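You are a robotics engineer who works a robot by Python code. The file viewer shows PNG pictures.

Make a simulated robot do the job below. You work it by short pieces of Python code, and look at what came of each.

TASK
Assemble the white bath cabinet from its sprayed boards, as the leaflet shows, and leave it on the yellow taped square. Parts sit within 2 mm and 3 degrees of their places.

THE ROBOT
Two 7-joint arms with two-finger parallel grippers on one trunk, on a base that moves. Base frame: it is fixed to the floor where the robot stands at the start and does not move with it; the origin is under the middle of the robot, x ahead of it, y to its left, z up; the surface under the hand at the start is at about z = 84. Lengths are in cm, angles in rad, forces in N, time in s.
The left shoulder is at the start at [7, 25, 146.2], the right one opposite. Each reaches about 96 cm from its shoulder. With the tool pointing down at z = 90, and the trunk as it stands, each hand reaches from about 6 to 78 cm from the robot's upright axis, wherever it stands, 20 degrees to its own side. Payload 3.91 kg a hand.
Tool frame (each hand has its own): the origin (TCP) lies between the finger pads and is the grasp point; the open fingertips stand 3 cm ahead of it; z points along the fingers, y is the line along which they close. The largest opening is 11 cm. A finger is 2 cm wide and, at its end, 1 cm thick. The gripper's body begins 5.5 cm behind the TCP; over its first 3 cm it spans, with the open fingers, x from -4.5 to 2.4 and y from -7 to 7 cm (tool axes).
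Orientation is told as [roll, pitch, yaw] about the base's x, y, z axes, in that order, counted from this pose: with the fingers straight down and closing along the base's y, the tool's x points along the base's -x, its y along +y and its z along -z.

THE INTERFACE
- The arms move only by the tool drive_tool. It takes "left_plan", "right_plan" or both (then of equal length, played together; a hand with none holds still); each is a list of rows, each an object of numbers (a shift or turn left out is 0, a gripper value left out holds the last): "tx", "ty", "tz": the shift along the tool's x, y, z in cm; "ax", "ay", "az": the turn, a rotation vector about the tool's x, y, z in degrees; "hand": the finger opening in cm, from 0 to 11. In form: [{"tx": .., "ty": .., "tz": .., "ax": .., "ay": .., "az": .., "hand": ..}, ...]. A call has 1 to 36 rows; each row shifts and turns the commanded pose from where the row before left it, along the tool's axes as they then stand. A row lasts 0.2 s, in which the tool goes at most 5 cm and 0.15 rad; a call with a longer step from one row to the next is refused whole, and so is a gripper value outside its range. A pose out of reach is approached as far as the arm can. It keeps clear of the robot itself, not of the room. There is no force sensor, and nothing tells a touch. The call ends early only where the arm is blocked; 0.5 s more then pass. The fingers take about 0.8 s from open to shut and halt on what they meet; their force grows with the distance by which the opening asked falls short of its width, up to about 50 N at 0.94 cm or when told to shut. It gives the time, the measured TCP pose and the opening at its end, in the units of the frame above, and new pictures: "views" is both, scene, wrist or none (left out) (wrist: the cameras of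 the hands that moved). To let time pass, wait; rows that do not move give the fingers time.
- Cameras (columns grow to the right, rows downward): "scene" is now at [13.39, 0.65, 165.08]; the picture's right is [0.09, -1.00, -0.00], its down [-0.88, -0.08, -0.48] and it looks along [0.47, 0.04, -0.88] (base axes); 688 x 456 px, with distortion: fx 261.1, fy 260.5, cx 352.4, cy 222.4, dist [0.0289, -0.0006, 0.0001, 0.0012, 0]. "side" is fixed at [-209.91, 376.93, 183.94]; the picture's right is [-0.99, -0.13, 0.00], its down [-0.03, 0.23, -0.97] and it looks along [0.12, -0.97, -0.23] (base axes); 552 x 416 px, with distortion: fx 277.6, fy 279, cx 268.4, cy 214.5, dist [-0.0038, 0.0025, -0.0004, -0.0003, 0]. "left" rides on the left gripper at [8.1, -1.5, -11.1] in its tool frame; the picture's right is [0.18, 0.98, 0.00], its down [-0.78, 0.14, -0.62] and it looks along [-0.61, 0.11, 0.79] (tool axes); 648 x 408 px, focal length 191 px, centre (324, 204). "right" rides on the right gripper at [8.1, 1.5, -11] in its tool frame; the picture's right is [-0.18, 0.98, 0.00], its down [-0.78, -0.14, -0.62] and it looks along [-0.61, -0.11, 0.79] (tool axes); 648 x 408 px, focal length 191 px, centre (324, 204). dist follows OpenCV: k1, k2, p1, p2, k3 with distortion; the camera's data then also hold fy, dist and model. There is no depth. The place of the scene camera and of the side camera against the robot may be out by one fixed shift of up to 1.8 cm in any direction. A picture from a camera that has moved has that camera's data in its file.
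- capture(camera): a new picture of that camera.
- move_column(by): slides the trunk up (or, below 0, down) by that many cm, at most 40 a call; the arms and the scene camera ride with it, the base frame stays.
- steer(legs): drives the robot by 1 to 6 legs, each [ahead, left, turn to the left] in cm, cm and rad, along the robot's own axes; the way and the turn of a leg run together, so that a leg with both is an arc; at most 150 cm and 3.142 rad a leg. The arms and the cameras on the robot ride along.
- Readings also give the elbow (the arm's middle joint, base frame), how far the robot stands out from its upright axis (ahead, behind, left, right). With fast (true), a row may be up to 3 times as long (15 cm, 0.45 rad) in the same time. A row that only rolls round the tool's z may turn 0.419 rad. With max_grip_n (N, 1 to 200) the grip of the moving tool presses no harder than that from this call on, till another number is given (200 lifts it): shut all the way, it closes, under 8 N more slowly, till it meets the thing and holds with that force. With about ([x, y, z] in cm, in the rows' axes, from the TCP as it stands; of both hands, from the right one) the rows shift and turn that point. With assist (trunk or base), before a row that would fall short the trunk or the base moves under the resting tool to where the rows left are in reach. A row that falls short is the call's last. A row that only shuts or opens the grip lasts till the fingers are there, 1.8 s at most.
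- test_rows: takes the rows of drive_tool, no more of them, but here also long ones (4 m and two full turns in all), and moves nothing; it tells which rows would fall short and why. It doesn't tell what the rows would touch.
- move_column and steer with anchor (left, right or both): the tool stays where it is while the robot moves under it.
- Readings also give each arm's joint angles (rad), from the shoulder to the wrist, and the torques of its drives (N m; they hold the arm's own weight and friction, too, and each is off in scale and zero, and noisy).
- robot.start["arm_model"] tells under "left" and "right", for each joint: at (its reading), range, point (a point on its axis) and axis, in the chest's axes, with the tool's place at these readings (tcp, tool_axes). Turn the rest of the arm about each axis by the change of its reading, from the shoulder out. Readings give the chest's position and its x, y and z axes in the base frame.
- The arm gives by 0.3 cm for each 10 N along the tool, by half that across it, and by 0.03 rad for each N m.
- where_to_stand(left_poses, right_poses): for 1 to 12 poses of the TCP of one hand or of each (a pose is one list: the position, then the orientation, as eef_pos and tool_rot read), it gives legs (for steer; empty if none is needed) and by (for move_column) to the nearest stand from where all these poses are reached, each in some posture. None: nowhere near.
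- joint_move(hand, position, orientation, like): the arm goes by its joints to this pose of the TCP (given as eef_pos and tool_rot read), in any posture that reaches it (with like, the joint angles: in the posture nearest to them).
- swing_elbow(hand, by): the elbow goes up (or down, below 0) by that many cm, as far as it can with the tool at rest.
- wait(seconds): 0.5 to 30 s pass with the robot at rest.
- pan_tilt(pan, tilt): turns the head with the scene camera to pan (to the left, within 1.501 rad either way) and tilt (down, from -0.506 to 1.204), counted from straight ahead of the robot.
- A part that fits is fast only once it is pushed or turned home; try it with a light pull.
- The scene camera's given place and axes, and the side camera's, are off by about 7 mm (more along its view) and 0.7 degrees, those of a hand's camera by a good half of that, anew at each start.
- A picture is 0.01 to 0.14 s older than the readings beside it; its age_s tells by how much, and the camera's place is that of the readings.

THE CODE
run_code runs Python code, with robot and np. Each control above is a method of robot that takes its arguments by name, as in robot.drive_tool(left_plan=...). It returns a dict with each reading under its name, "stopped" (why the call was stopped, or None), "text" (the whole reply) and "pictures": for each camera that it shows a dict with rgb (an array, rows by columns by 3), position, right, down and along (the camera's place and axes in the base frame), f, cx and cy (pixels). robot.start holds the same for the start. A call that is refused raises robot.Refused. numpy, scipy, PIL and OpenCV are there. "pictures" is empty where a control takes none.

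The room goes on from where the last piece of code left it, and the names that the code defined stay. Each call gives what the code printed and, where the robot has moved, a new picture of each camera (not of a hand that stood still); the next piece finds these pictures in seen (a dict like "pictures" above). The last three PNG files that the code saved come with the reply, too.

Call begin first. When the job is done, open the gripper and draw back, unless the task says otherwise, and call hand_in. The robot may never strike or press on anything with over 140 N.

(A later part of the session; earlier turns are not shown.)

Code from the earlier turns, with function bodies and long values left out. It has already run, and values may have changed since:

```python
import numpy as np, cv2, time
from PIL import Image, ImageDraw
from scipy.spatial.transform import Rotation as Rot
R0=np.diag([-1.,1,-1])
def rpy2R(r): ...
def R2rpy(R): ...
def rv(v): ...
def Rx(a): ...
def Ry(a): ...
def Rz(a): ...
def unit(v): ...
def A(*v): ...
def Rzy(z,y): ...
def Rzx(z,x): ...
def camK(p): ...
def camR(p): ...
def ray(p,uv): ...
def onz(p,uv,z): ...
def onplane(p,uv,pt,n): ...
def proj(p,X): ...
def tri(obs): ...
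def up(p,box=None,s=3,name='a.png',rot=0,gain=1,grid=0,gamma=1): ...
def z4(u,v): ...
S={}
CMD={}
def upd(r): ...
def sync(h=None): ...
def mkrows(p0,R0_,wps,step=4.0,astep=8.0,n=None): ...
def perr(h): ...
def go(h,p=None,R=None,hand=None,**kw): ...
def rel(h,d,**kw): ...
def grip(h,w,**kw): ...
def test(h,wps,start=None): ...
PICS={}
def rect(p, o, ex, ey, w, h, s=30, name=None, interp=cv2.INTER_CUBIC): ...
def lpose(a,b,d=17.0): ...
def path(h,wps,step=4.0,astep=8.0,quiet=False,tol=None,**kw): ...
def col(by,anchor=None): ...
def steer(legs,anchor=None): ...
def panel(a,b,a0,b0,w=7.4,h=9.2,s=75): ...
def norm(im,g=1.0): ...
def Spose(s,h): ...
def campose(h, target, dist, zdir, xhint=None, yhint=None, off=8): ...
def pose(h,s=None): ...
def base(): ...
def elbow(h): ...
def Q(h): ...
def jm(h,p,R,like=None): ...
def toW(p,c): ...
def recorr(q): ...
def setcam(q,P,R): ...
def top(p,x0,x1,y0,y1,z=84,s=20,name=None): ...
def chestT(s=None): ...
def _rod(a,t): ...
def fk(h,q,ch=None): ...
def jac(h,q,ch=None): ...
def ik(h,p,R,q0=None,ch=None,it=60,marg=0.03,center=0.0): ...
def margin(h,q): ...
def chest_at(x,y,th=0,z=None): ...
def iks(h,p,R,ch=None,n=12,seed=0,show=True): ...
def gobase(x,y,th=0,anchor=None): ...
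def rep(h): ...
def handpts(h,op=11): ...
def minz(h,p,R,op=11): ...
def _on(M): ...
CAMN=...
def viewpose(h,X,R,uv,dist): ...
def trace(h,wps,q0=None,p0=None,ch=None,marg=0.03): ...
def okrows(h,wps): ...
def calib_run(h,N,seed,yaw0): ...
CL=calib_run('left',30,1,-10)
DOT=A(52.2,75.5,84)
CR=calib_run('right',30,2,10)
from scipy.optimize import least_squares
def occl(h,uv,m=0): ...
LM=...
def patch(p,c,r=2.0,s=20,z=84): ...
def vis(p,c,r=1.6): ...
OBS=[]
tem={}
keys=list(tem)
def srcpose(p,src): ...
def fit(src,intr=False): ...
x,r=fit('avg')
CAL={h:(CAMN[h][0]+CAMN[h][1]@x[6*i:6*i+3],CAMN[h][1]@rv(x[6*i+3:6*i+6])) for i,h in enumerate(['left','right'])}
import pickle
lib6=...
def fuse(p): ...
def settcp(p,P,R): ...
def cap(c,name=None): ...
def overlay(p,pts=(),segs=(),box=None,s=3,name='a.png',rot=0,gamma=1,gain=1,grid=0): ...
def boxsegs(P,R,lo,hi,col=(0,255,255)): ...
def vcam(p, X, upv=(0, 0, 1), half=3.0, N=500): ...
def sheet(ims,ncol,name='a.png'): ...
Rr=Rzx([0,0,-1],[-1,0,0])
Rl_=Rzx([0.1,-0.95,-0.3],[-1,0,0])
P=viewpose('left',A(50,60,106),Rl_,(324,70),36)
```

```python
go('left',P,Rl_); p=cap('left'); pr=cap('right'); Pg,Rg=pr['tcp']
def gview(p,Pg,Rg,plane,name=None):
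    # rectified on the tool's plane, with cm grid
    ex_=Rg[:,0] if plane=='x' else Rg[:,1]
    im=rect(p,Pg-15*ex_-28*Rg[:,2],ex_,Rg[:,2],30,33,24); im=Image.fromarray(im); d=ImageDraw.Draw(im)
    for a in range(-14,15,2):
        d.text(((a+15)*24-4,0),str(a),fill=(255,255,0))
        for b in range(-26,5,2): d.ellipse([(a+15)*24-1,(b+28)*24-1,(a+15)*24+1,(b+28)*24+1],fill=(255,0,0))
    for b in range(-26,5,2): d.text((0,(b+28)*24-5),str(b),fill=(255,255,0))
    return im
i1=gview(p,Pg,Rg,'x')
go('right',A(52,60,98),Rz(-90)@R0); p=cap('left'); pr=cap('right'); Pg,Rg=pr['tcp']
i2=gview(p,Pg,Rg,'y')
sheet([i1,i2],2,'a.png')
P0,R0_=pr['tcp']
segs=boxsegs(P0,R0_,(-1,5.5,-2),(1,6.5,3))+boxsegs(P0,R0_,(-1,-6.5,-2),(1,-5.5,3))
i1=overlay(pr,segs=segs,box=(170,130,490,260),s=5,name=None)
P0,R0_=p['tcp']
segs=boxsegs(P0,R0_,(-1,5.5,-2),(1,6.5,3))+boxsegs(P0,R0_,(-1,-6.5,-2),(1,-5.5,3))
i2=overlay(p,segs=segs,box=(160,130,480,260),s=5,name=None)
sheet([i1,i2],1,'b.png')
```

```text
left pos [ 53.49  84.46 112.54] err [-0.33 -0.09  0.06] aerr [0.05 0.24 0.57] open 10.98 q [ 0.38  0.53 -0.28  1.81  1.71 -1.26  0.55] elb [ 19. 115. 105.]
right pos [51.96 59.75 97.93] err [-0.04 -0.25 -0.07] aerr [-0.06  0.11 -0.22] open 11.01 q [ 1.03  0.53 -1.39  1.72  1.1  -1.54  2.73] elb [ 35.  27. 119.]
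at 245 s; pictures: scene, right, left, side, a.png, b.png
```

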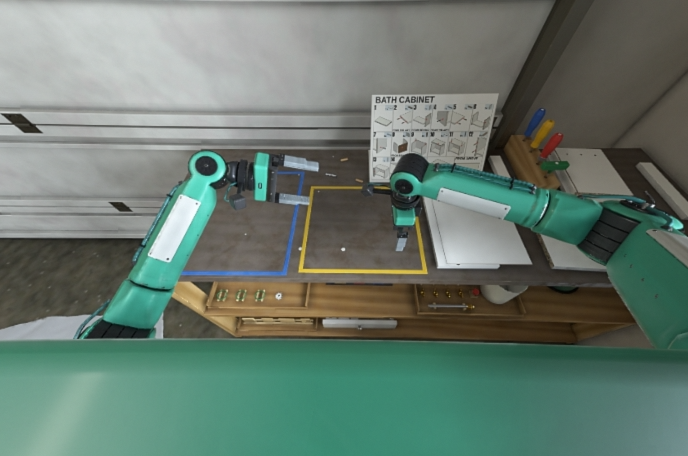

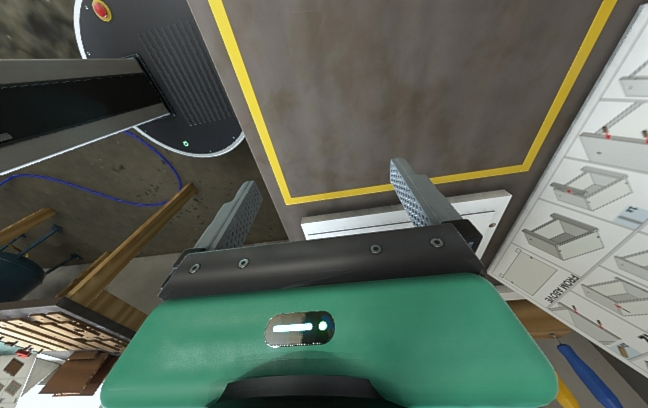

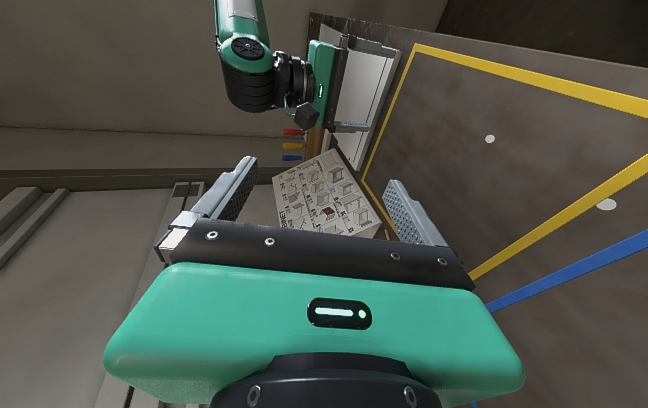

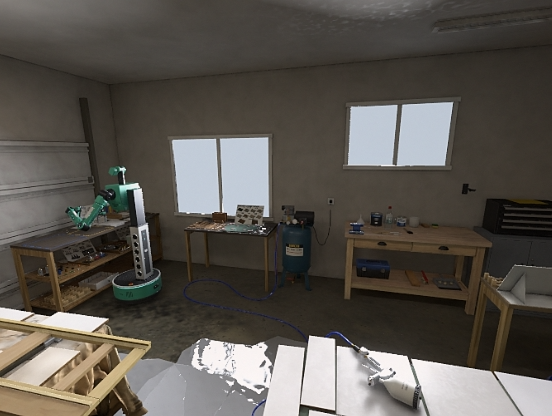

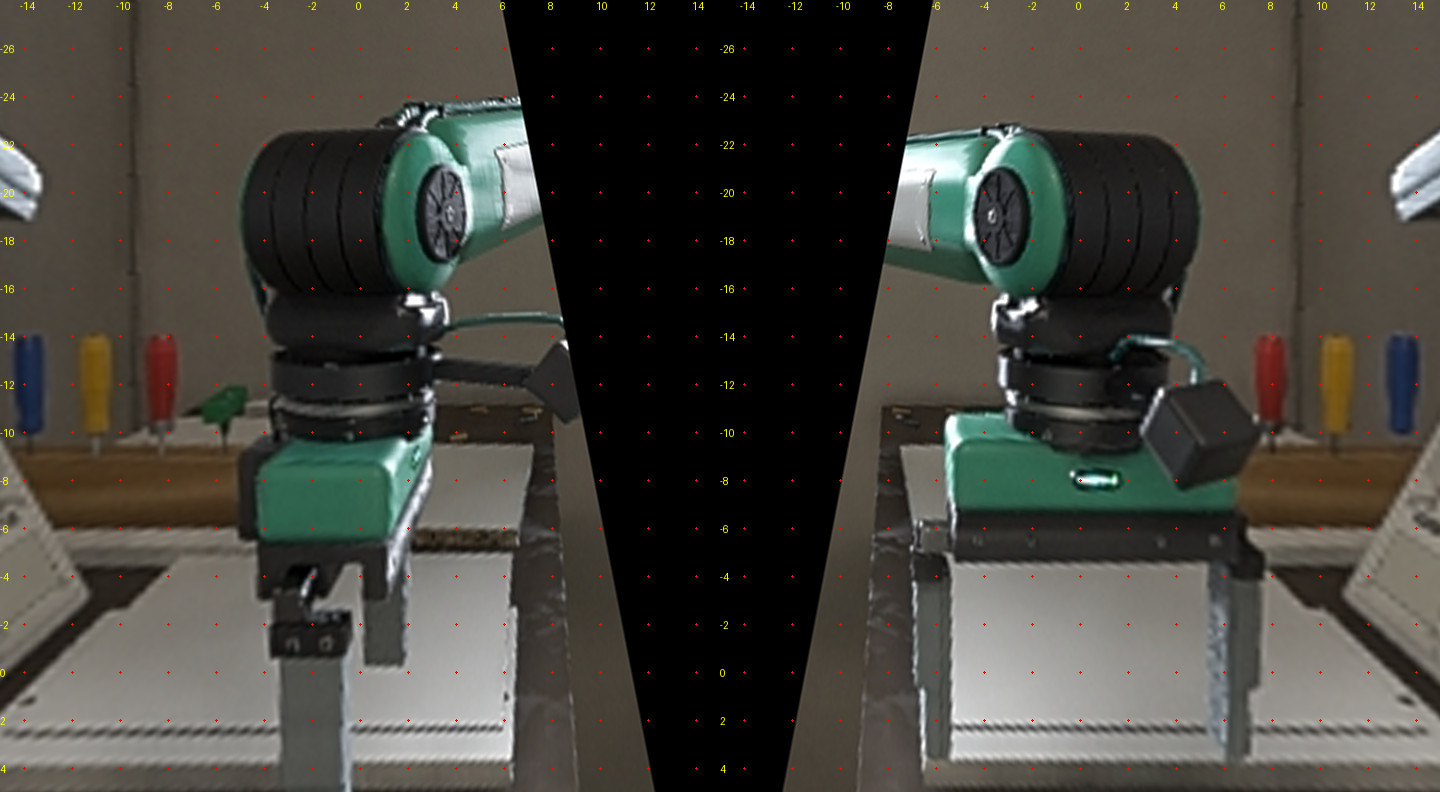

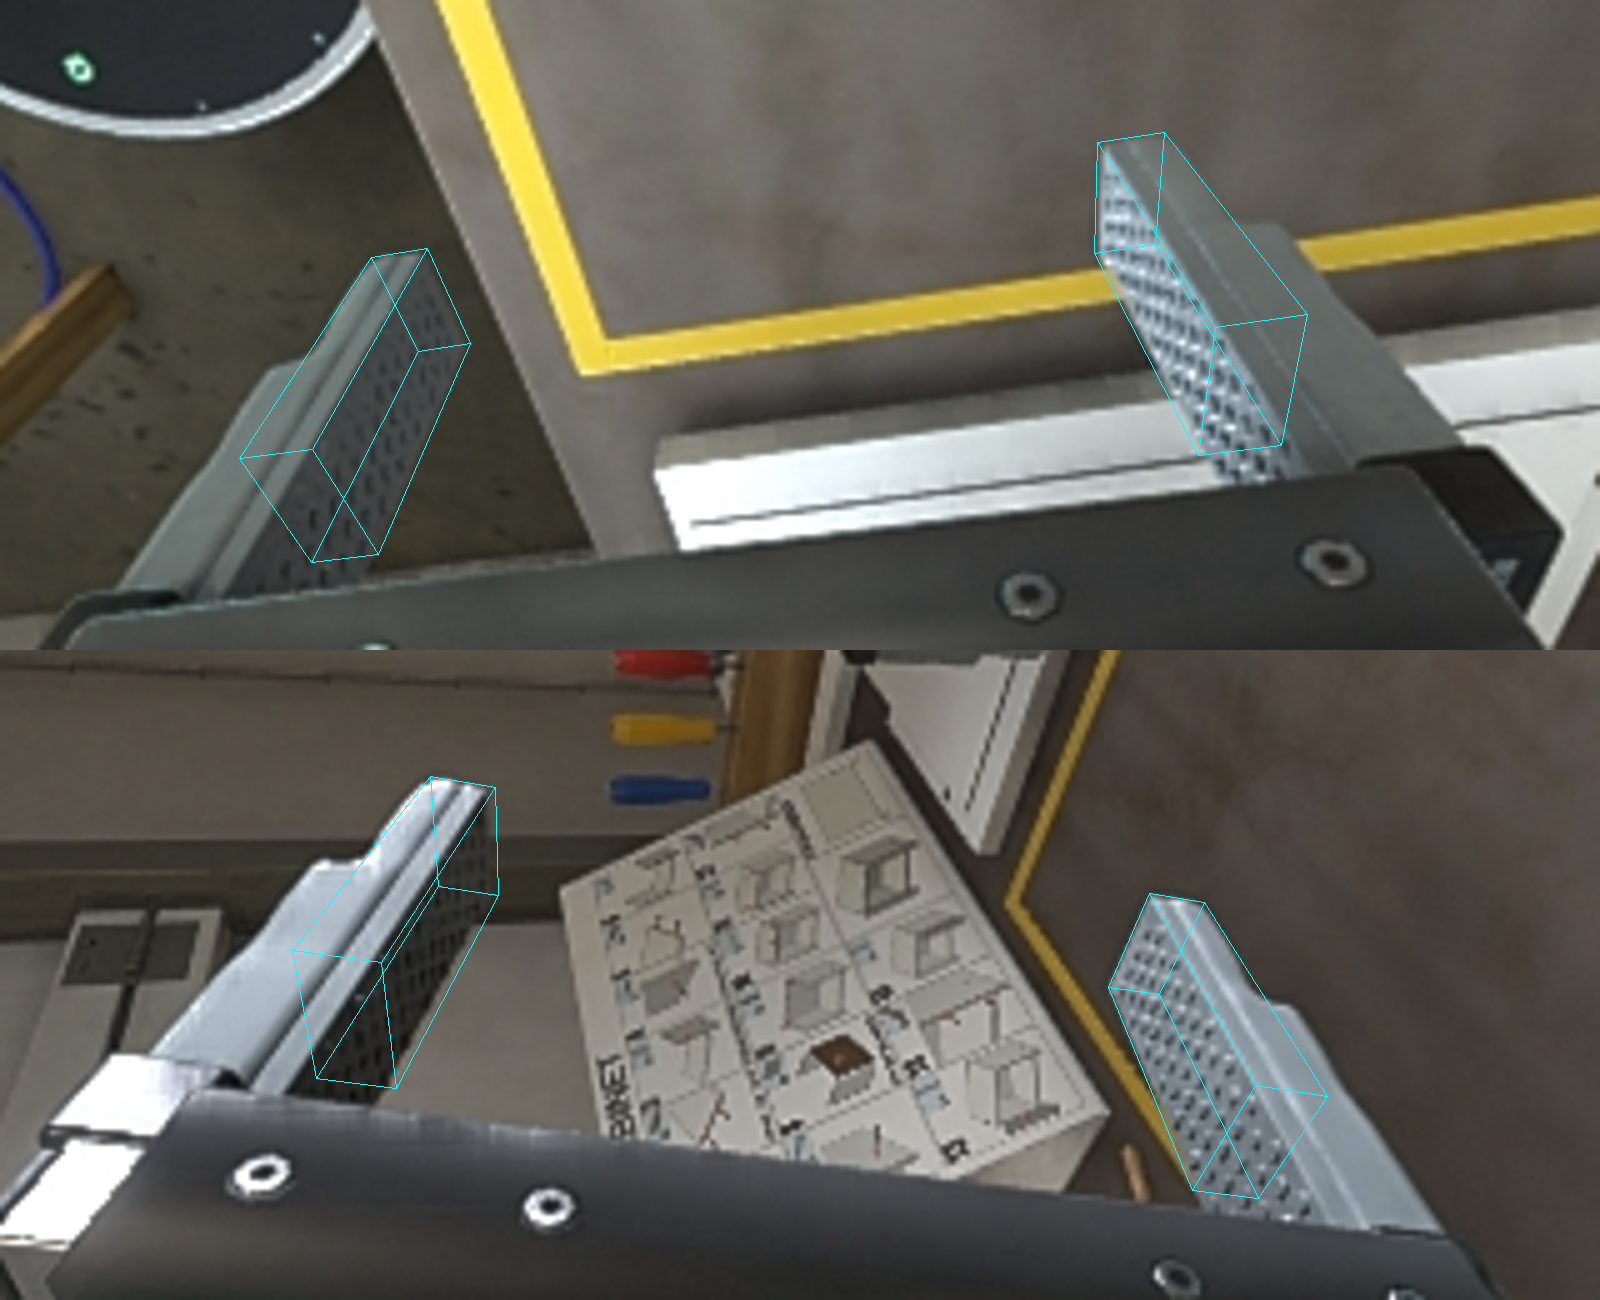

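```python
lib7=r'''
def handpts(h,op=11):
    s=-1 if h=='left' else 1
    P=[(x,y*(op/2+1),3) for x in(-1,1) for y in(-1,1)]
    P+=[(x,y*(op/2+1.5),0.6) for x in(-1,1) for y in(-1,1)]
    P+=[(x,y*(op/2+1.6),-3.6) for x in(-1.3,1.3) for y in(-1,1)]
    P+=[(x,y,z) for x in(-4.5,2.4) for y in(-5.7,5.7) for z in(-5.5,-10.2)]
    P+=[(x,s*1.8+y,z) for x in(6.5,10.8) for y in(-1.8,1.8) for z in(-10.2,-14.5)]
    P+=[(5.2*np.cos(a),5.2*np.sin(a),z) for a in np.arange(8)*np.pi/4 for z in(-17,-22)]
    return np.array(P,float)
def trim(h,k=0.6):
    # in free air: take the drift out of my record of the commanded pose
    P,R=cap(h)['tcp']; Pc,Rc=CMD[h]
    CMD[h]=(Pc+k*(P-Pc),Rot.from_rotvec(k*Rot.from_matrix(R@Rc.T).as_rotvec()).as_matrix()@Rc)
def fine(h,p,R,n=2,tol=0.07,**kw):
    go(h,p,R,quiet=True,**kw)
    for i in range(n):
        q=cap(h); P,Rm=q['tcp']; e=P-p; a=Rot.from_matrix(Rm@R.T).as_rotvec()
        if np.linalg.norm(e)<tol and np.linalg.norm(a)<0.003: break
        k=0.85 if i==0 else 0.5
        CMD[h]=(CMD[h][0]+k*e,Rot.from_rotvec(k*a).as_matrix()@CMD[h][1]); go(h,p,R,quiet=True)
    else: q=cap(h)
    print(h,'fine',q['tcp'][0],'e',q['tcp'][0]-p,np.degrees(Rot.from_matrix(q['tcp'][1]@R.T).as_rotvec()))
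    return q
def sgo(h,p,R,hand=None,zmin=85,**kw):
    q,w,mz=trace(h,[(p,R)])
    ok,t=okrows(h,[(p,R)])
    if not ok or mz<zmin: print('REFUSE',h,p,t,'mz',mz); raise RuntimeError('unsafe')
    return go(h,p,R,hand,**kw)
def look(h,X,R,dist=20,uv=(324,90),name=None,zmin=88):
    P=viewpose(h,X,R,uv,dist); sgo(h,P,R,zmin=zmin,quiet=True); return cap(h,name)
def D(yaw=0,pitch=0,roll=0): return Rz(yaw)@Rx(roll)@Ry(pitch)@R0
'''
open('lib7.py','w').write(lib7); exec(lib7)
go('right',A(52,48,112),D(0,-15)); go('left',A(54,95,112),D(0,-15)); trim('left'); trim('right')
gobase(0,30)
SV=[]
for X,R,d in [((56,-4,85),D(0,0),34),((56,-4,85),D(0,-25),30),((56,10,85),D(-60,-25),24),((56,-14,85),D(30,-10),26),((78,-14,87),D(0,-15),30),((84,-16,87),D(0,0),30),((74,-16,86),D(0,-40),22)]:
    try: SV.append(look('right',X,R,d,uv=(324,70),zmin=92)); print(CMD['right'][0],elbow('right'))
    except RuntimeError: pass
sheet([up(p,(50,0,600,230),1.4,None,rot=180) for p in SV],2,'a.png')
```

```text
right pos [ 51.89  47.51 111.72] err [-0.11 -0.49 -0.28] aerr [-0.17 -0.01 -0.42] open 11.01 q [ 1.36  0.91 -1.49  2.06  1.17 -1.45  1.17] elb [ 30.  15. 131.]
left pos [ 54.14  94.79 112.17] err [ 0.14 -0.21  0.17] aerr [0.28 0.16 0.27] open 10.98 q [ 0.82  0.75 -0.77  2.    0.94 -1.81  0.88] elb [ 27. 122. 117.]
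 base [3.83, 28.6, -0.128]
baseW [-0.04 28.86  0.37]
[ 62.42  -5.23 107.96] [ 32.46 -26.88 130.93]
[ 53.99  -5.26 104.98] [ 22.41 -32.76 130.47]
[55.26  8.66 99.68] [ 36.15 -18.07 120.69]
[ 60.21 -13.06 100.92] [ 25.06 -30.89 129.85]
[ 79.49 -15.26 107.03] [ 37.54 -20.87 130.26]
REFUSE right [ 90.62 -17.26 105.96] right hand would fall short: row 1 (row 1: the arm is stretched; short by 7.0 cm and 0.157 rad; no clear posture reaches the last pose from here; it does with the base 20.0 cm ahead and 0.0 to the left; with assist the robot looks for a place from which the rows are in reach) mz 102.96259137922291
[ 72.32 -17.33  98.92] [ 27.39 -29.1  126.54]
at 268 s; pictures: scene, right, left, side, a.png
```

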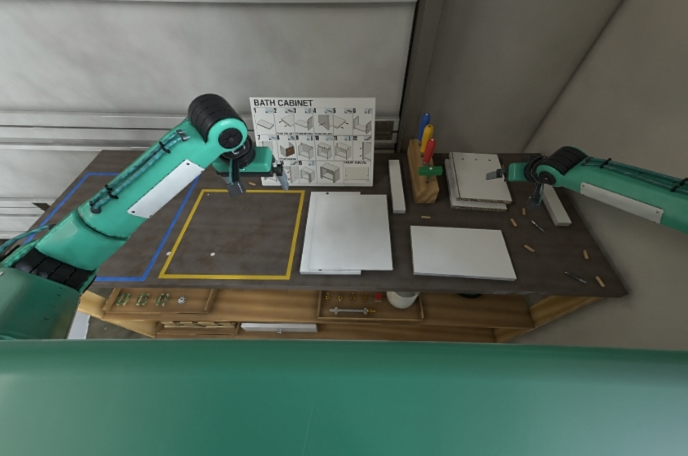

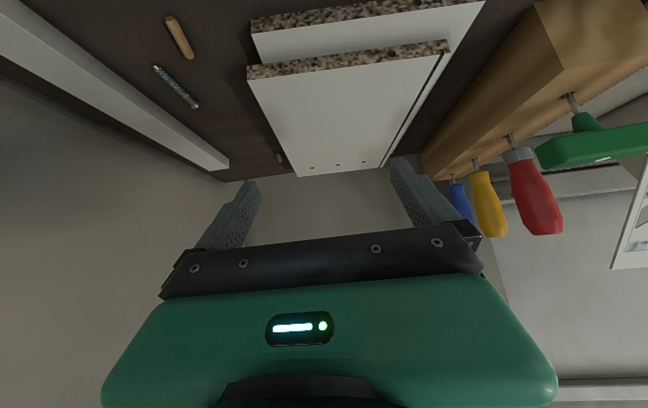

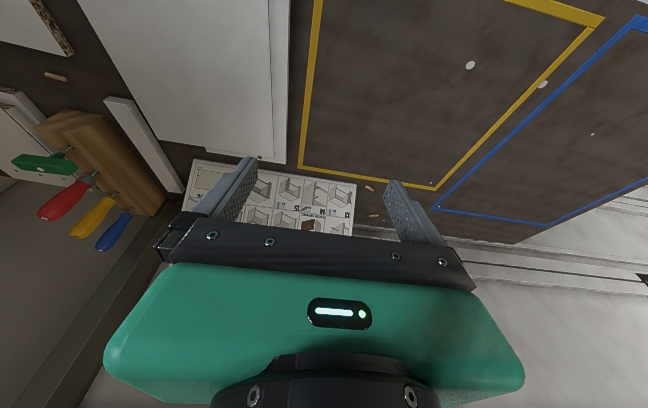

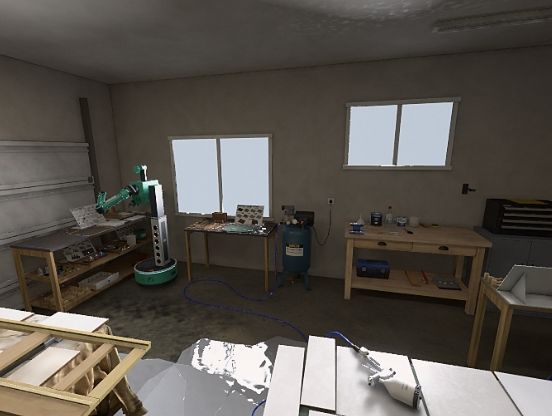

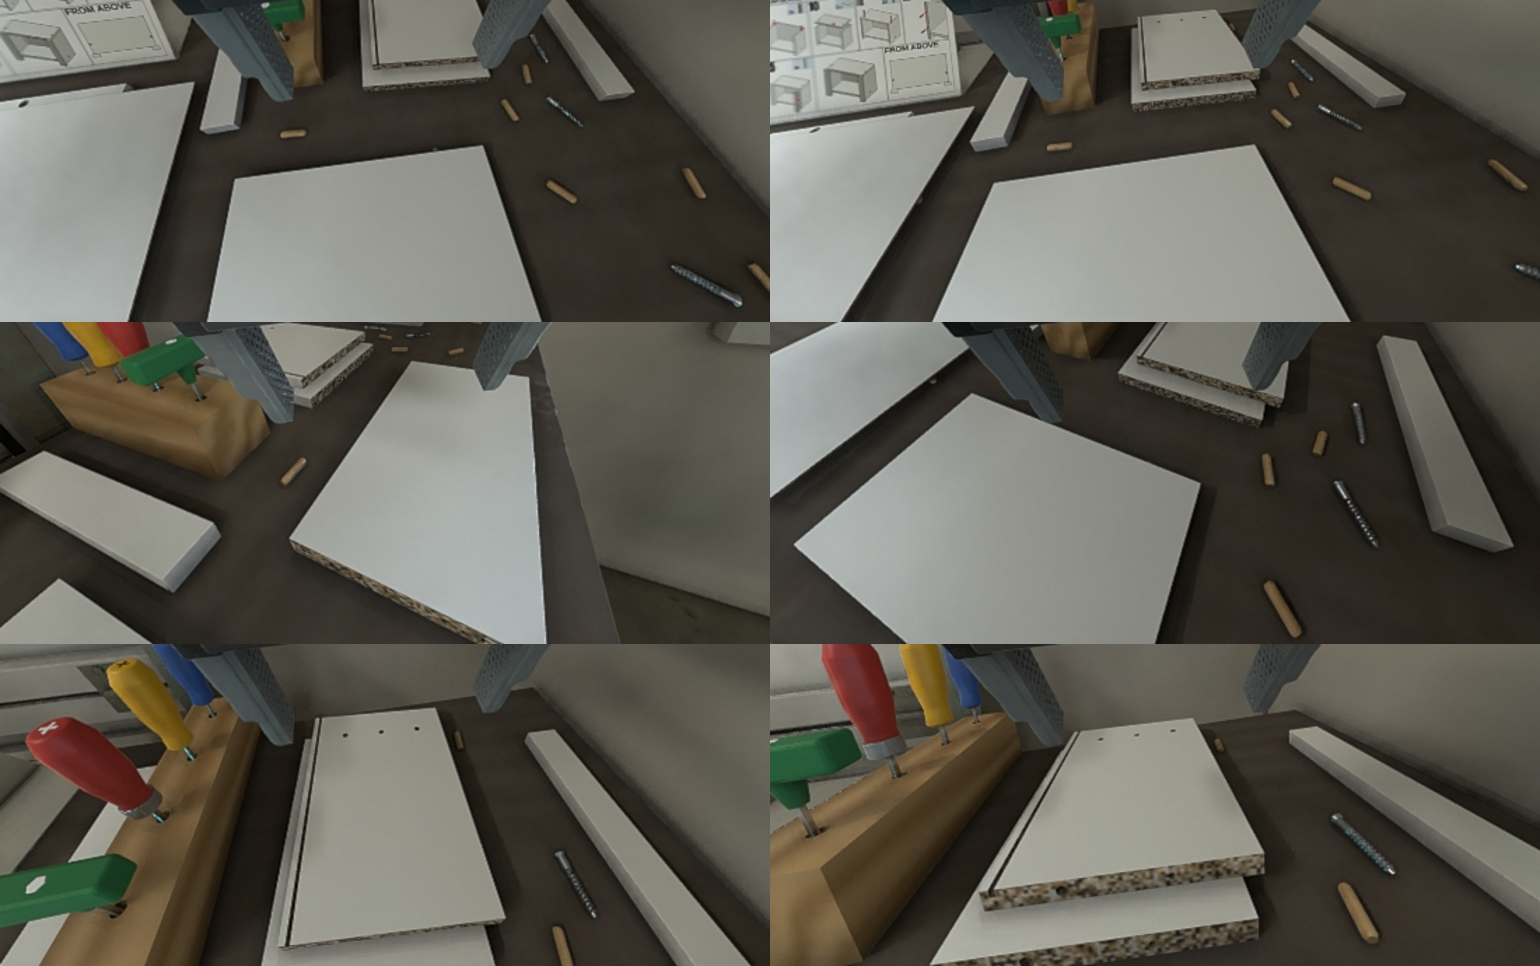

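```python
lib8=r'''
from scipy.optimize import least_squares
from scipy.ndimage import map_coordinates, gaussian_filter
def gray(p):
    if 'g' not in p: p['g']=gaussian_filter(np.asarray(p['rgb'],float).mean(2),0.6)
    return p['g']
def gripmask(p):
    # pixels hidden by the hand itself
    if 'mask' in p: return p['mask']
    h=p['cam']; m=np.zeros(p['rgb'].shape[:2],np.uint8)
    if h in CAL:
        P,R=p['tcp']; op=p['S'][h+'_opening']/2
        for lo,hi in [((-1.05,op,-5),(1.05,op+1.05,3.05)),((-1.05,-op-1.05,-5),(1.05,-op,3.05)),((-1.05,op,-5),(1.05,op+1.55,0.8)),((-1.05,-op-1.55,-5),(1.05,-op,0.8)),((-1.4,-op-1.7,-6),(1.4,op+1.7,-3.4)),((-2.4,-5.8,-8),(2.5,5.8,-5.3))]:
            if lo[2]==-6:
                parts=[((-1.4,op-0.3,-6),hi),(lo,(1.4,-op+0.3,-3.4))]
            else: parts=[(lo,hi)]
            for l,u in parts:
                C=np.array([P+R@A(a,b,c) for a in(l[0],u[0]) for b in(l[1],u[1]) for c in(l[2],u[2])])
                cv2.fillConvexPoly(m,cv2.convexHull(np.round(proj(p,C)).astype(np.int32)),1)
        m[255:,100:560]=1
        m=cv2.dilate(m,np.ones((5,5),np.uint8))
    m[:2]=1;m[-2:]=1;m[:,:2]=1;m[:,-2:]=1
    p['mask']=m; return m
def fproj(p,X):
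    Xc=(np.atleast_2d(X)-p['position'])@np.c_[p['right'],p['down'],p['along']]
    if 'dist' in p: return np.atleast_2d(proj(p,X)),Xc[:,2]
    return Xc[:,:2]/np.maximum(Xc[:,2:],1e-3)*p['f']+A(p['cx'],p['cy']),Xc[:,2]
def edgepts(p,a,b,rng=4,inside=None,n=None,ming=2.5,pol=0):
    # edge points near the segment a-b; pol=+1: brighter on the side of 'inside'
    n=n or max(6,int(np.linalg.norm(b-a)*2.5)); ts=np.linspace(0.04,0.96,n); X=a+ts[:,None]*(b-a)
    uv,z=fproj(p,X); uv2,_=fproj(p,X+1e-2*unit(b-a)); t=uv2-uv; t/=np.linalg.norm(t,axis=1)[:,None]+1e-12; nn=np.c_[-t[:,1],t[:,0]]
    if inside is not None:
        uv3,_=fproj(p,X+0.05*np.array(inside)); nn*=np.sign(((uv3-uv)*nn).sum(1))[:,None]
    g=gray(p); m=gripmask(p); H,W_=g.shape; out=[]; ss=np.arange(-rng-1,rng+1.01,0.25)
    for i in range(n):
        if z[i]<2: continue
        c=uv[i]+ss[:,None]*nn[i]
        if c[:,0].min()<0 or c[:,1].min()<0 or c[:,0].max()>W_-1 or c[:,1].max()>H-1: continue
        if m[np.round(c[:,1]).astype(int),np.round(c[:,0]).astype(int)].any(): continue
        pr=sum(map_coordinates(g,[c[:,1]+k*t[i,1],c[:,0]+k*t[i,0]],order=1,mode='nearest') for k in(-2,-1,0,1,2))/5
        d=(pr[4:]-pr[:-4]); d=d*pol if pol else np.abs(d); j=d.argmax()
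        if d[j]<ming or j<2 or j>len(d)-3: continue
        lo=max(0,j-4); hi=min(len(d),j+5); w=np.maximum(d[lo:hi]-0.5*d[j],0); s=(ss[2:-2][lo:hi]*w).sum()/w.sum()
        out.append((ts[i],uv[i]+s*nn[i],nn[i],d[j]))
    return out
def fitedges(x0,model,pics,rngs=(8,4,2),prior=None,quiet=False,extra=None):
    # model(x,p)-> list of (a,b,inside,pol)
    x=np.array(x0,float)
    for rg in rngs:
        obs=[]
        for p in pics:
            for k,(a,b,ins,pol) in enumerate(model(x,p)):
                if a is None: continue
                e=edgepts(p,np.array(a),np.array(b),rg,ins,pol=pol)
                if len(e)>=3: obs.append((p,k,np.array([i[0] for i in e]),np.array([i[1] for i in e]),np.array([i[2] for i in e])))
        def res(x,sep=False):
            r=[]; M={id(p):model(x,p) for p in pics}
            for p,k,ts,uv,nn in obs:
                a,b=M[id(p)][k][:2]
                if a is None: r.append(np.zeros(len(ts))); continue
                q,_=fproj(p,np.array(a)+ts[:,None]*(np.array(b)-a)); r.append(((q-uv)*nn).sum(1))
            if sep: return r
            r.append((x-x0)/(np.array(prior) if prior is not None else 10.0)*0.5)
            if extra: r.append(extra(x))
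            return np.concatenate(r)
        s=least_squares(res,x,loss='cauchy',f_scale=0.5); x=s.x
    rr=res(x,True)
    if not quiet: print('fit',np.round(x,3).tolist(),'n',sum(len(r) for r in rr),'med',np.round(np.median(np.abs(np.concatenate(rr))),2))
    fitedges.info=[([id(q) for q in pics].index(id(o[0])),o[1],len(r),round(float(np.median(r)),2)) for o,r in zip(obs,rr)]
    return x
def rectmodel(use=(0,1,2,3),pol=1):
    # x: cx,cy,yaw,lx,ly,z ; edges: 0 near(-x) 1 far(+x) 2 right(-y) 3 left(+y)
    def m(x,p):
        R=Rz(x[2]); c=lambda i,j:A(x[0],x[1],x[5])+R@A(i*x[3]/2,j*x[4]/2,0)
        E=[(c(-1,-1),c(-1,1),R[:,0],pol),(c(1,-1),c(1,1),-R[:,0],pol),(c(-1,-1),c(1,-1),R[:,1],pol),(c(-1,1),c(1,1),-R[:,1],pol)]
        return [E[i] for i in use]
    return m
def showfit(x,model,pics,name='a.png',s=2,box=(0,0,648,250),ncol=1,rot=180,gamma=1):
    sheet([overlay(p,segs=[e[:2] for e in model(x,p) if e[0] is not None],box=box,s=s,name=None,rot=rot,gamma=gamma) for p in pics],ncol,name)
def gridtop(p,x0,x1,y0,y1,z,s=25,name=None,gamma=0.8,step=2):
    a=top(p,x0,x1,y0,y1,z,s); im=Image.fromarray((255*(a/255.)**gamma).astype(np.uint8)); d=ImageDraw.Draw(im)
    for x in range(int(np.ceil(x0/step)*step),int(x1)+1,step):
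        d.text((0,(x1-x)*s-5),str(x),fill=(255,255,0))
        for y in range(int(np.ceil(y0/step)*step),int(y1)+1,step):
            u,v=(y1-y)*s,(x1-x)*s; d.ellipse([u-1,v-1,u+1,v+1],fill=(255,0,0))
    for y in range(int(np.ceil(y0/step)*step),int(y1)+1,step): d.text(((y1-y)*s-5,0),str(y),fill=(255,255,0))
    if name: im.save(name)
    return im
def old(p,c):
    q=toW({k:v for k,v in p.items() if k!='S'},c); q['S']=p['S']; return fuse(q)
'''
open('lib8.py','w').write(lib8); exec(lib8)
OR=[old(PICS[k],'right') for k in ['R1','R2','R3']]; OL=[old(PICS[k],'left') for k in ['L1','L2','L3']]
gridtop(OR[0],40,74,-48,20,85.65,22,'a.png')
gridtop(SV[4],70,102,-46,10,87.25,28,'b.png')
```

```text
at 268 s; pictures: a.png, b.png
```

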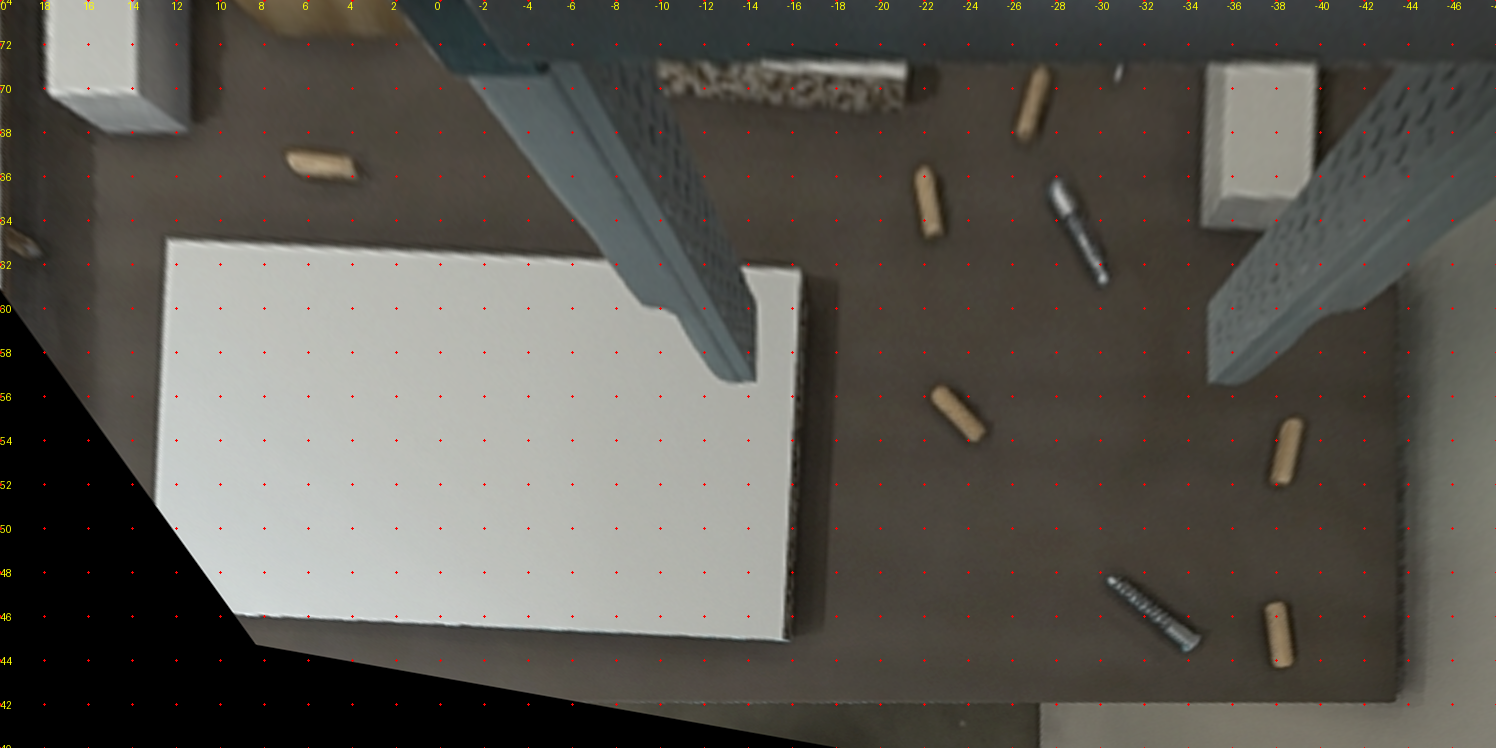

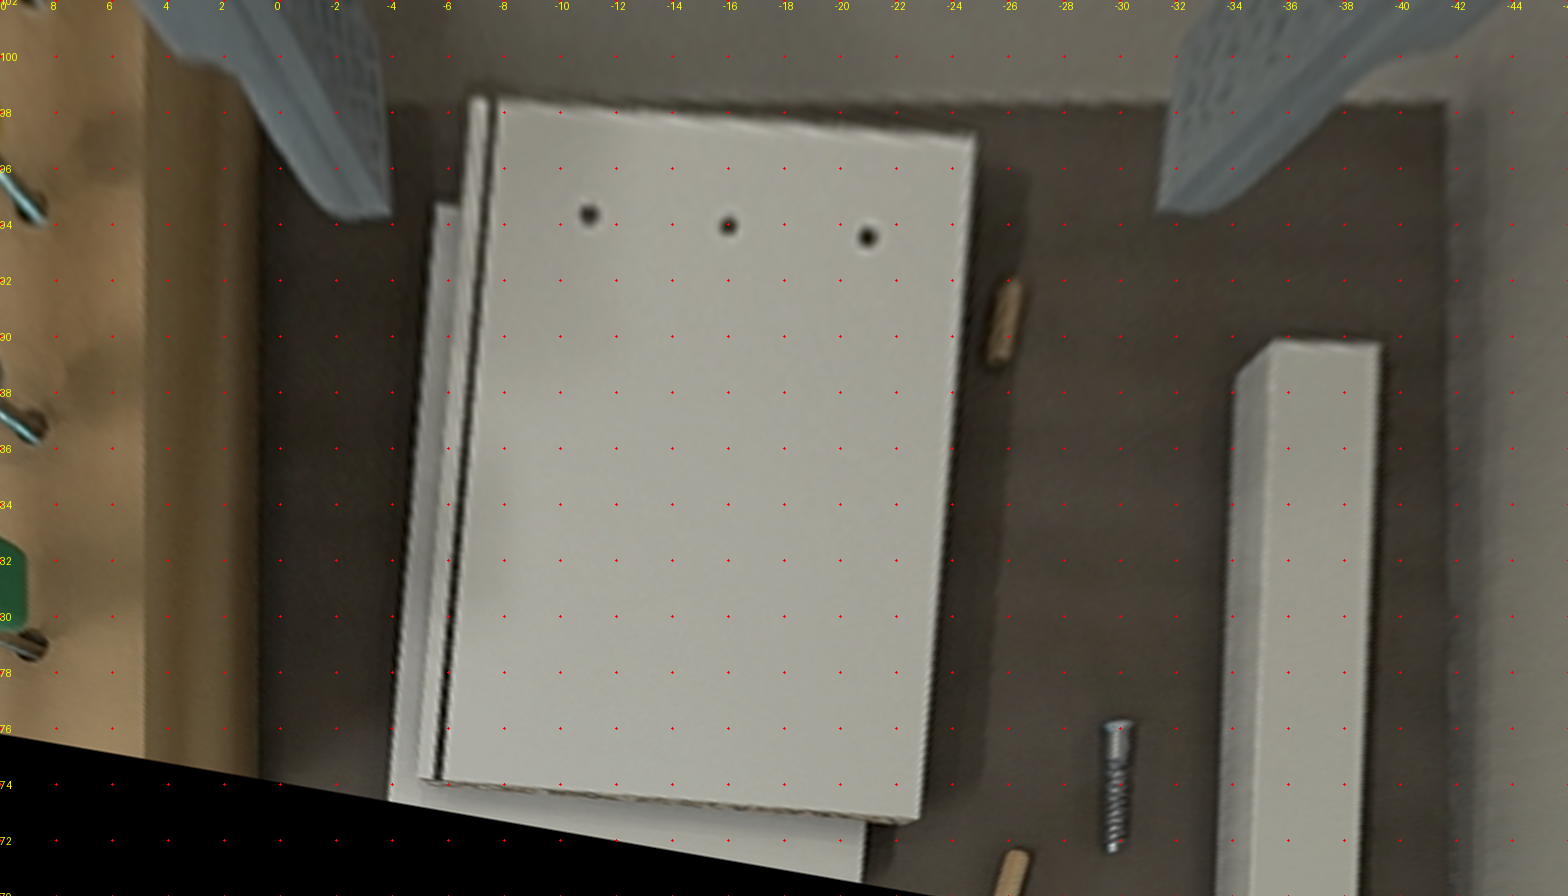

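```python
xB=fitedges([54.1,-1.5,-2.7,16.9,28.8,85.65],rectmodel(),SV[:4]+OR[:2]); print(fitedges.info)
xS=fitedges([85.6,-14.8,-4.3,24.4,18,87.25],rectmodel((0,1,2)),[SV[4],SV[5],OR[2],OR[1]],prior=[5,5,5,5,1e-3,5])
go('right',A(58,-15,112),D(0,-20))
SL=[]
for X,R,d in [((62,36,85),D(0,0),36),((50,36,85),D(0,-20),26),((76,36,85),D(0,0),24),((60,45,85),D(-60,-20),28),((54,13,85),D(-80,-45),19)]:
    try: SL.append(look('left',X,R,d,uv=(324,70),zmin=89)); print(CMD['left'][0],elbow('left'))
    except RuntimeError: pass
sheet([up(p,(50,0,600,230),1.4,None,rot=180) for p in SL],2,'a.png')
gridtop(SL[0],42,84,14,54,85.95,25,'b.png')
```

```text
fit [53.943, -1.629, -2.694, 16.786, 28.753, 85.698] n 858 med 0.17
[(0, 1, 71, 0.28), (0, 2, 36, 0.17), (0, 3, 27, -0.4), (1, 1, 71, -0.07), (1, 2, 36, -0.13), (1, 3, 25, -0.39), (2, 0, 71, -0.23), (2, 1, 71, -0.01), (2, 2, 20, -0.44), (2, 3, 35, 0.15), (3, 0, 33, 0.61), (3, 1, 49, 0.02), (3, 2, 26, -0.08), (3, 3, 41, 0.39), (4, 0, 63, -0.04), (4, 1, 49, 0.37), (4, 2, 41, 0.08), (4, 3, 28, -0.06), (5, 1, 58, -0.21), (5, 2, 7, 1.18)]
fit [85.667, -14.895, -4.667, 24.453, 18.0, 87.174] n 495 med 0.15
right pos [ 58.03 -14.81 112.47] err [0.03 0.19 0.47] aerr [-0.38 -0.34 -0.06] open 11.01 q [ 1.33  1.29 -1.44  1.9   1.25 -1.21  0.66] elb [ 19. -34. 133.]
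[ 68.33  37.21 109.86] [ 42.3   62.83 120.91]
[ 51.32  37.29 101.3 ] [ 32.91  71.97 112.75]
REFUSE left [82.92 37.31 97.87] left hand would fall short: row 1 (row 1: the arm is stretched; short by 2.7 cm and 0.035 rad; no clear posture reaches the last pose from here; it does with the base 10.0 cm ahead and 0.0 to the left; with assist the robot looks for a place from which the rows are in reach) mz 94.87007310337835
[ 61.38  45.17 103.15] [ 32.8   79.04 119.84]
[55.24 13.73 95.63] [ 35.63  60.48 109.59]
at 278 s; pictures: scene, right, left, side, a.png, b.png
```

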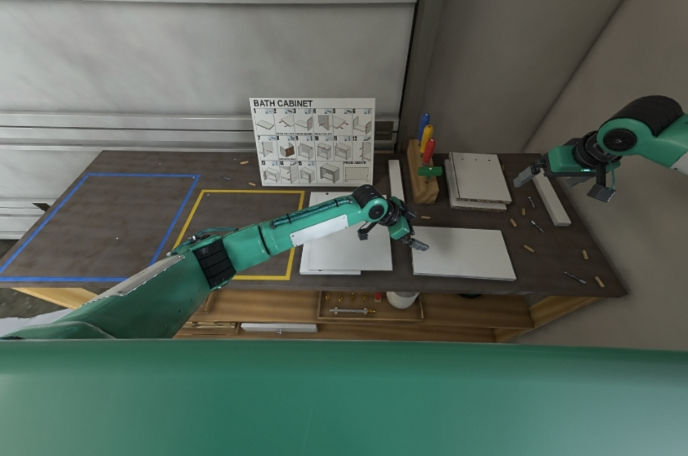

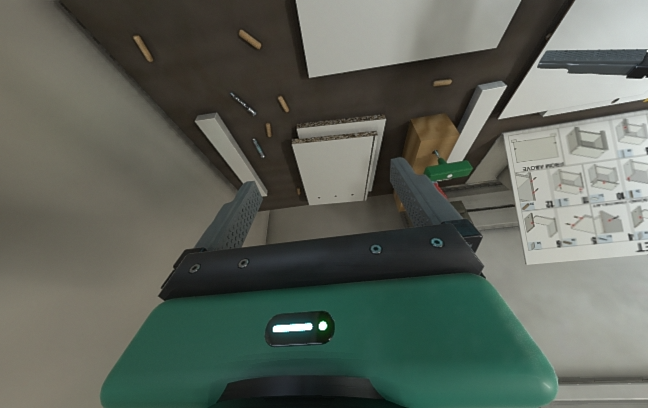

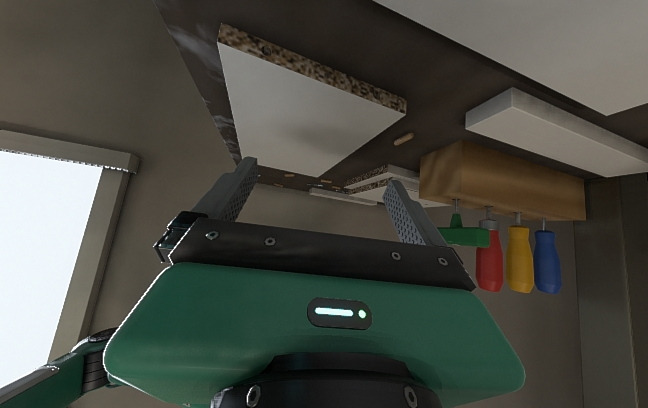

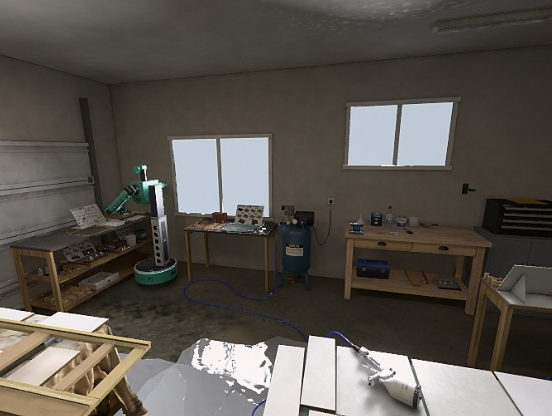

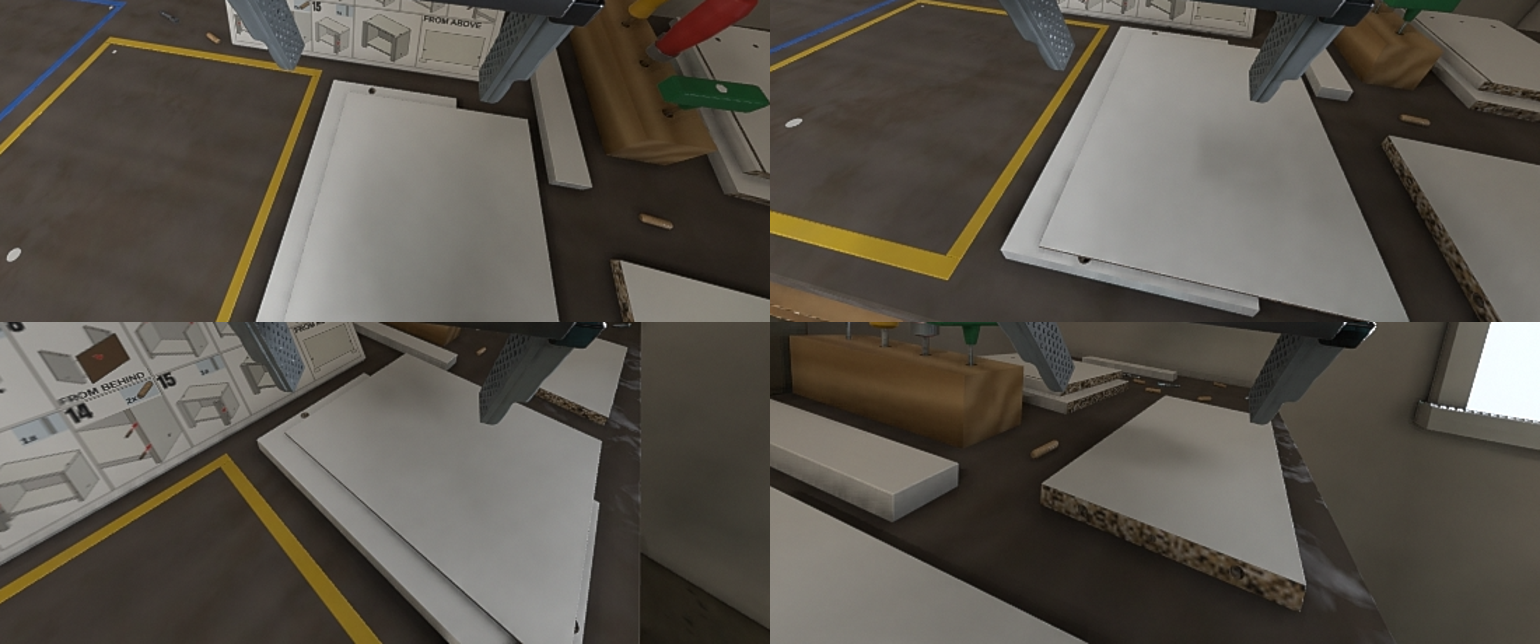

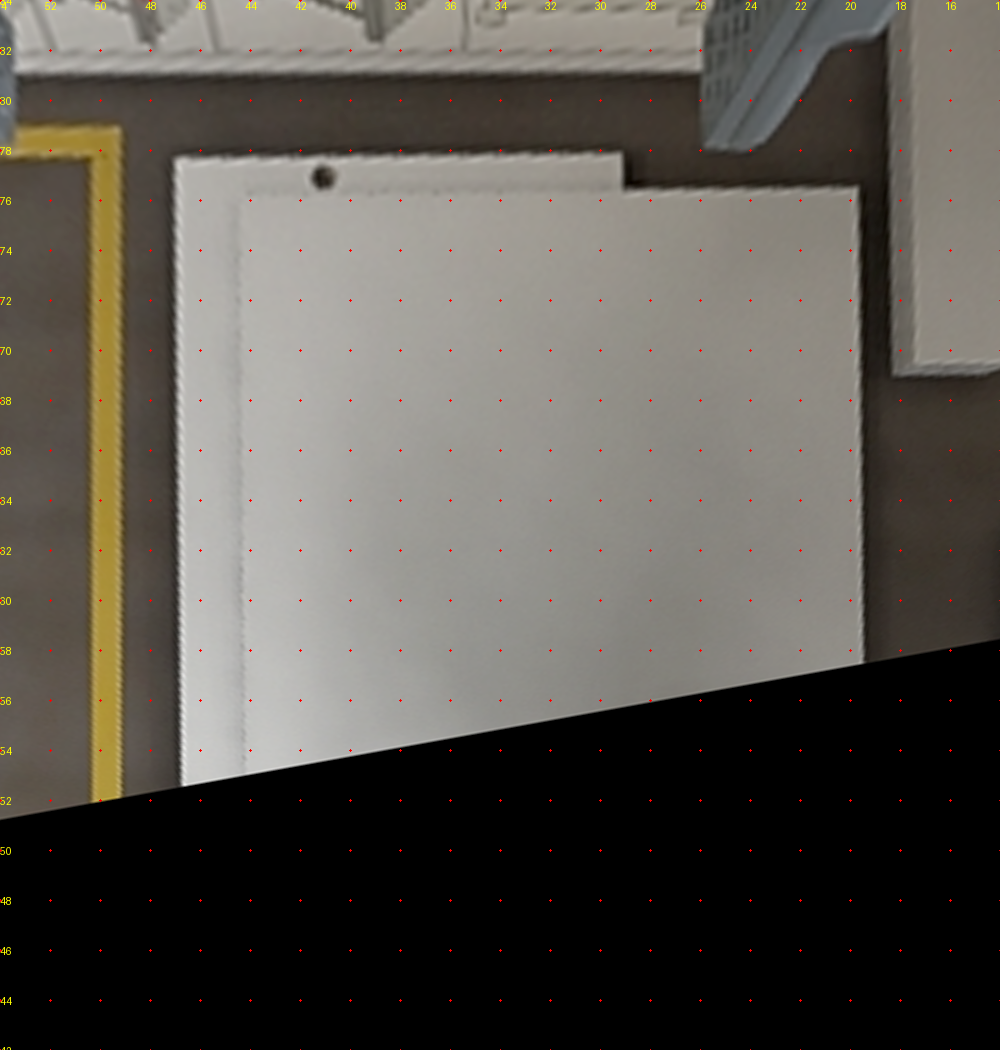

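```python
def faceimg(p,o,ex_,ey_,w,h,s=70,m=0.6,gamma=0.7,name=None):
    a=rect(p,np.array(o)-m*ex_-m*ey_,ex_,ey_,w+2*m,h+2*m,s); a=(255*(a/255.)**gamma).astype(np.uint8)
    im=Image.fromarray(a); d=ImageDraw.Draw(im)
    for i in range(int(w)+1): d.line([((i+m)*s,0),((i+m)*s,14)],fill=(255,255,0)); d.text(((i+m)*s+2,12),str(i),fill=(255,255,0))
    for j in np.arange(0,h+.01,0.8 if h<3 else 1): d.line([(0,(j+m)*s),(14,(j+m)*s)],fill=(255,255,0))
    if name: im.save(name)
    return im
RB=Rz(xB[2]); oB=A(xB[0],xB[1],85.65)+RB@A(-8.4,14.4,0)
ims=[faceimg(p,oB,RB[:,0],A(0,0,-1),16.8,1.6) for p in [SL[3],SV[2],OL[0]]]
RS=Rz(xS[2]); oS=A(xS[0],xS[1],87.25)+RS@A(-12.2,9,0)
ims+=[faceimg(p,oS,-RS[:,1],A(0,0,-1),18,1.6) for p in [SV[5],OR[2]]]
sheet(ims,1,'a.png')
xK=fitedges([61.7,31.9,0.3,29.8,24.7,85.95],lambda x,p:[rectmodel((2,))(x,p)[0]]+rectmodel((0,1,3),0)(x,p),SL[:3]+OL[:2],rngs=(3,2,2)); print(fitedges.info)
showfit(xK,rectmodel(),SL[:3],'b.png',s=2.3,box=(0,0,648,200))
```

```text
fit [61.463, 31.923, 0.549, 29.809, 24.859, 85.918] n 892 med 0.19
[(0, 0, 47, -0.02), (0, 2, 62, -0.3), (0, 3, 59, -0.55), (1, 0, 58, 0.12), (1, 1, 52, -0.27), (1, 2, 10, 0.31), (1, 3, 74, -0.1), (2, 0, 52, -0.07), (2, 1, 58, 1.05), (2, 2, 62, -0.33), (2, 3, 69, 0.26), (3, 0, 47, -0.35), (3, 1, 43, 0.01), (3, 3, 71, -0.0), (4, 0, 31, 0.2), (4, 2, 55, 0.2), (4, 3, 42, 0.09)]
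at 278 s; pictures: a.png, b.png
```

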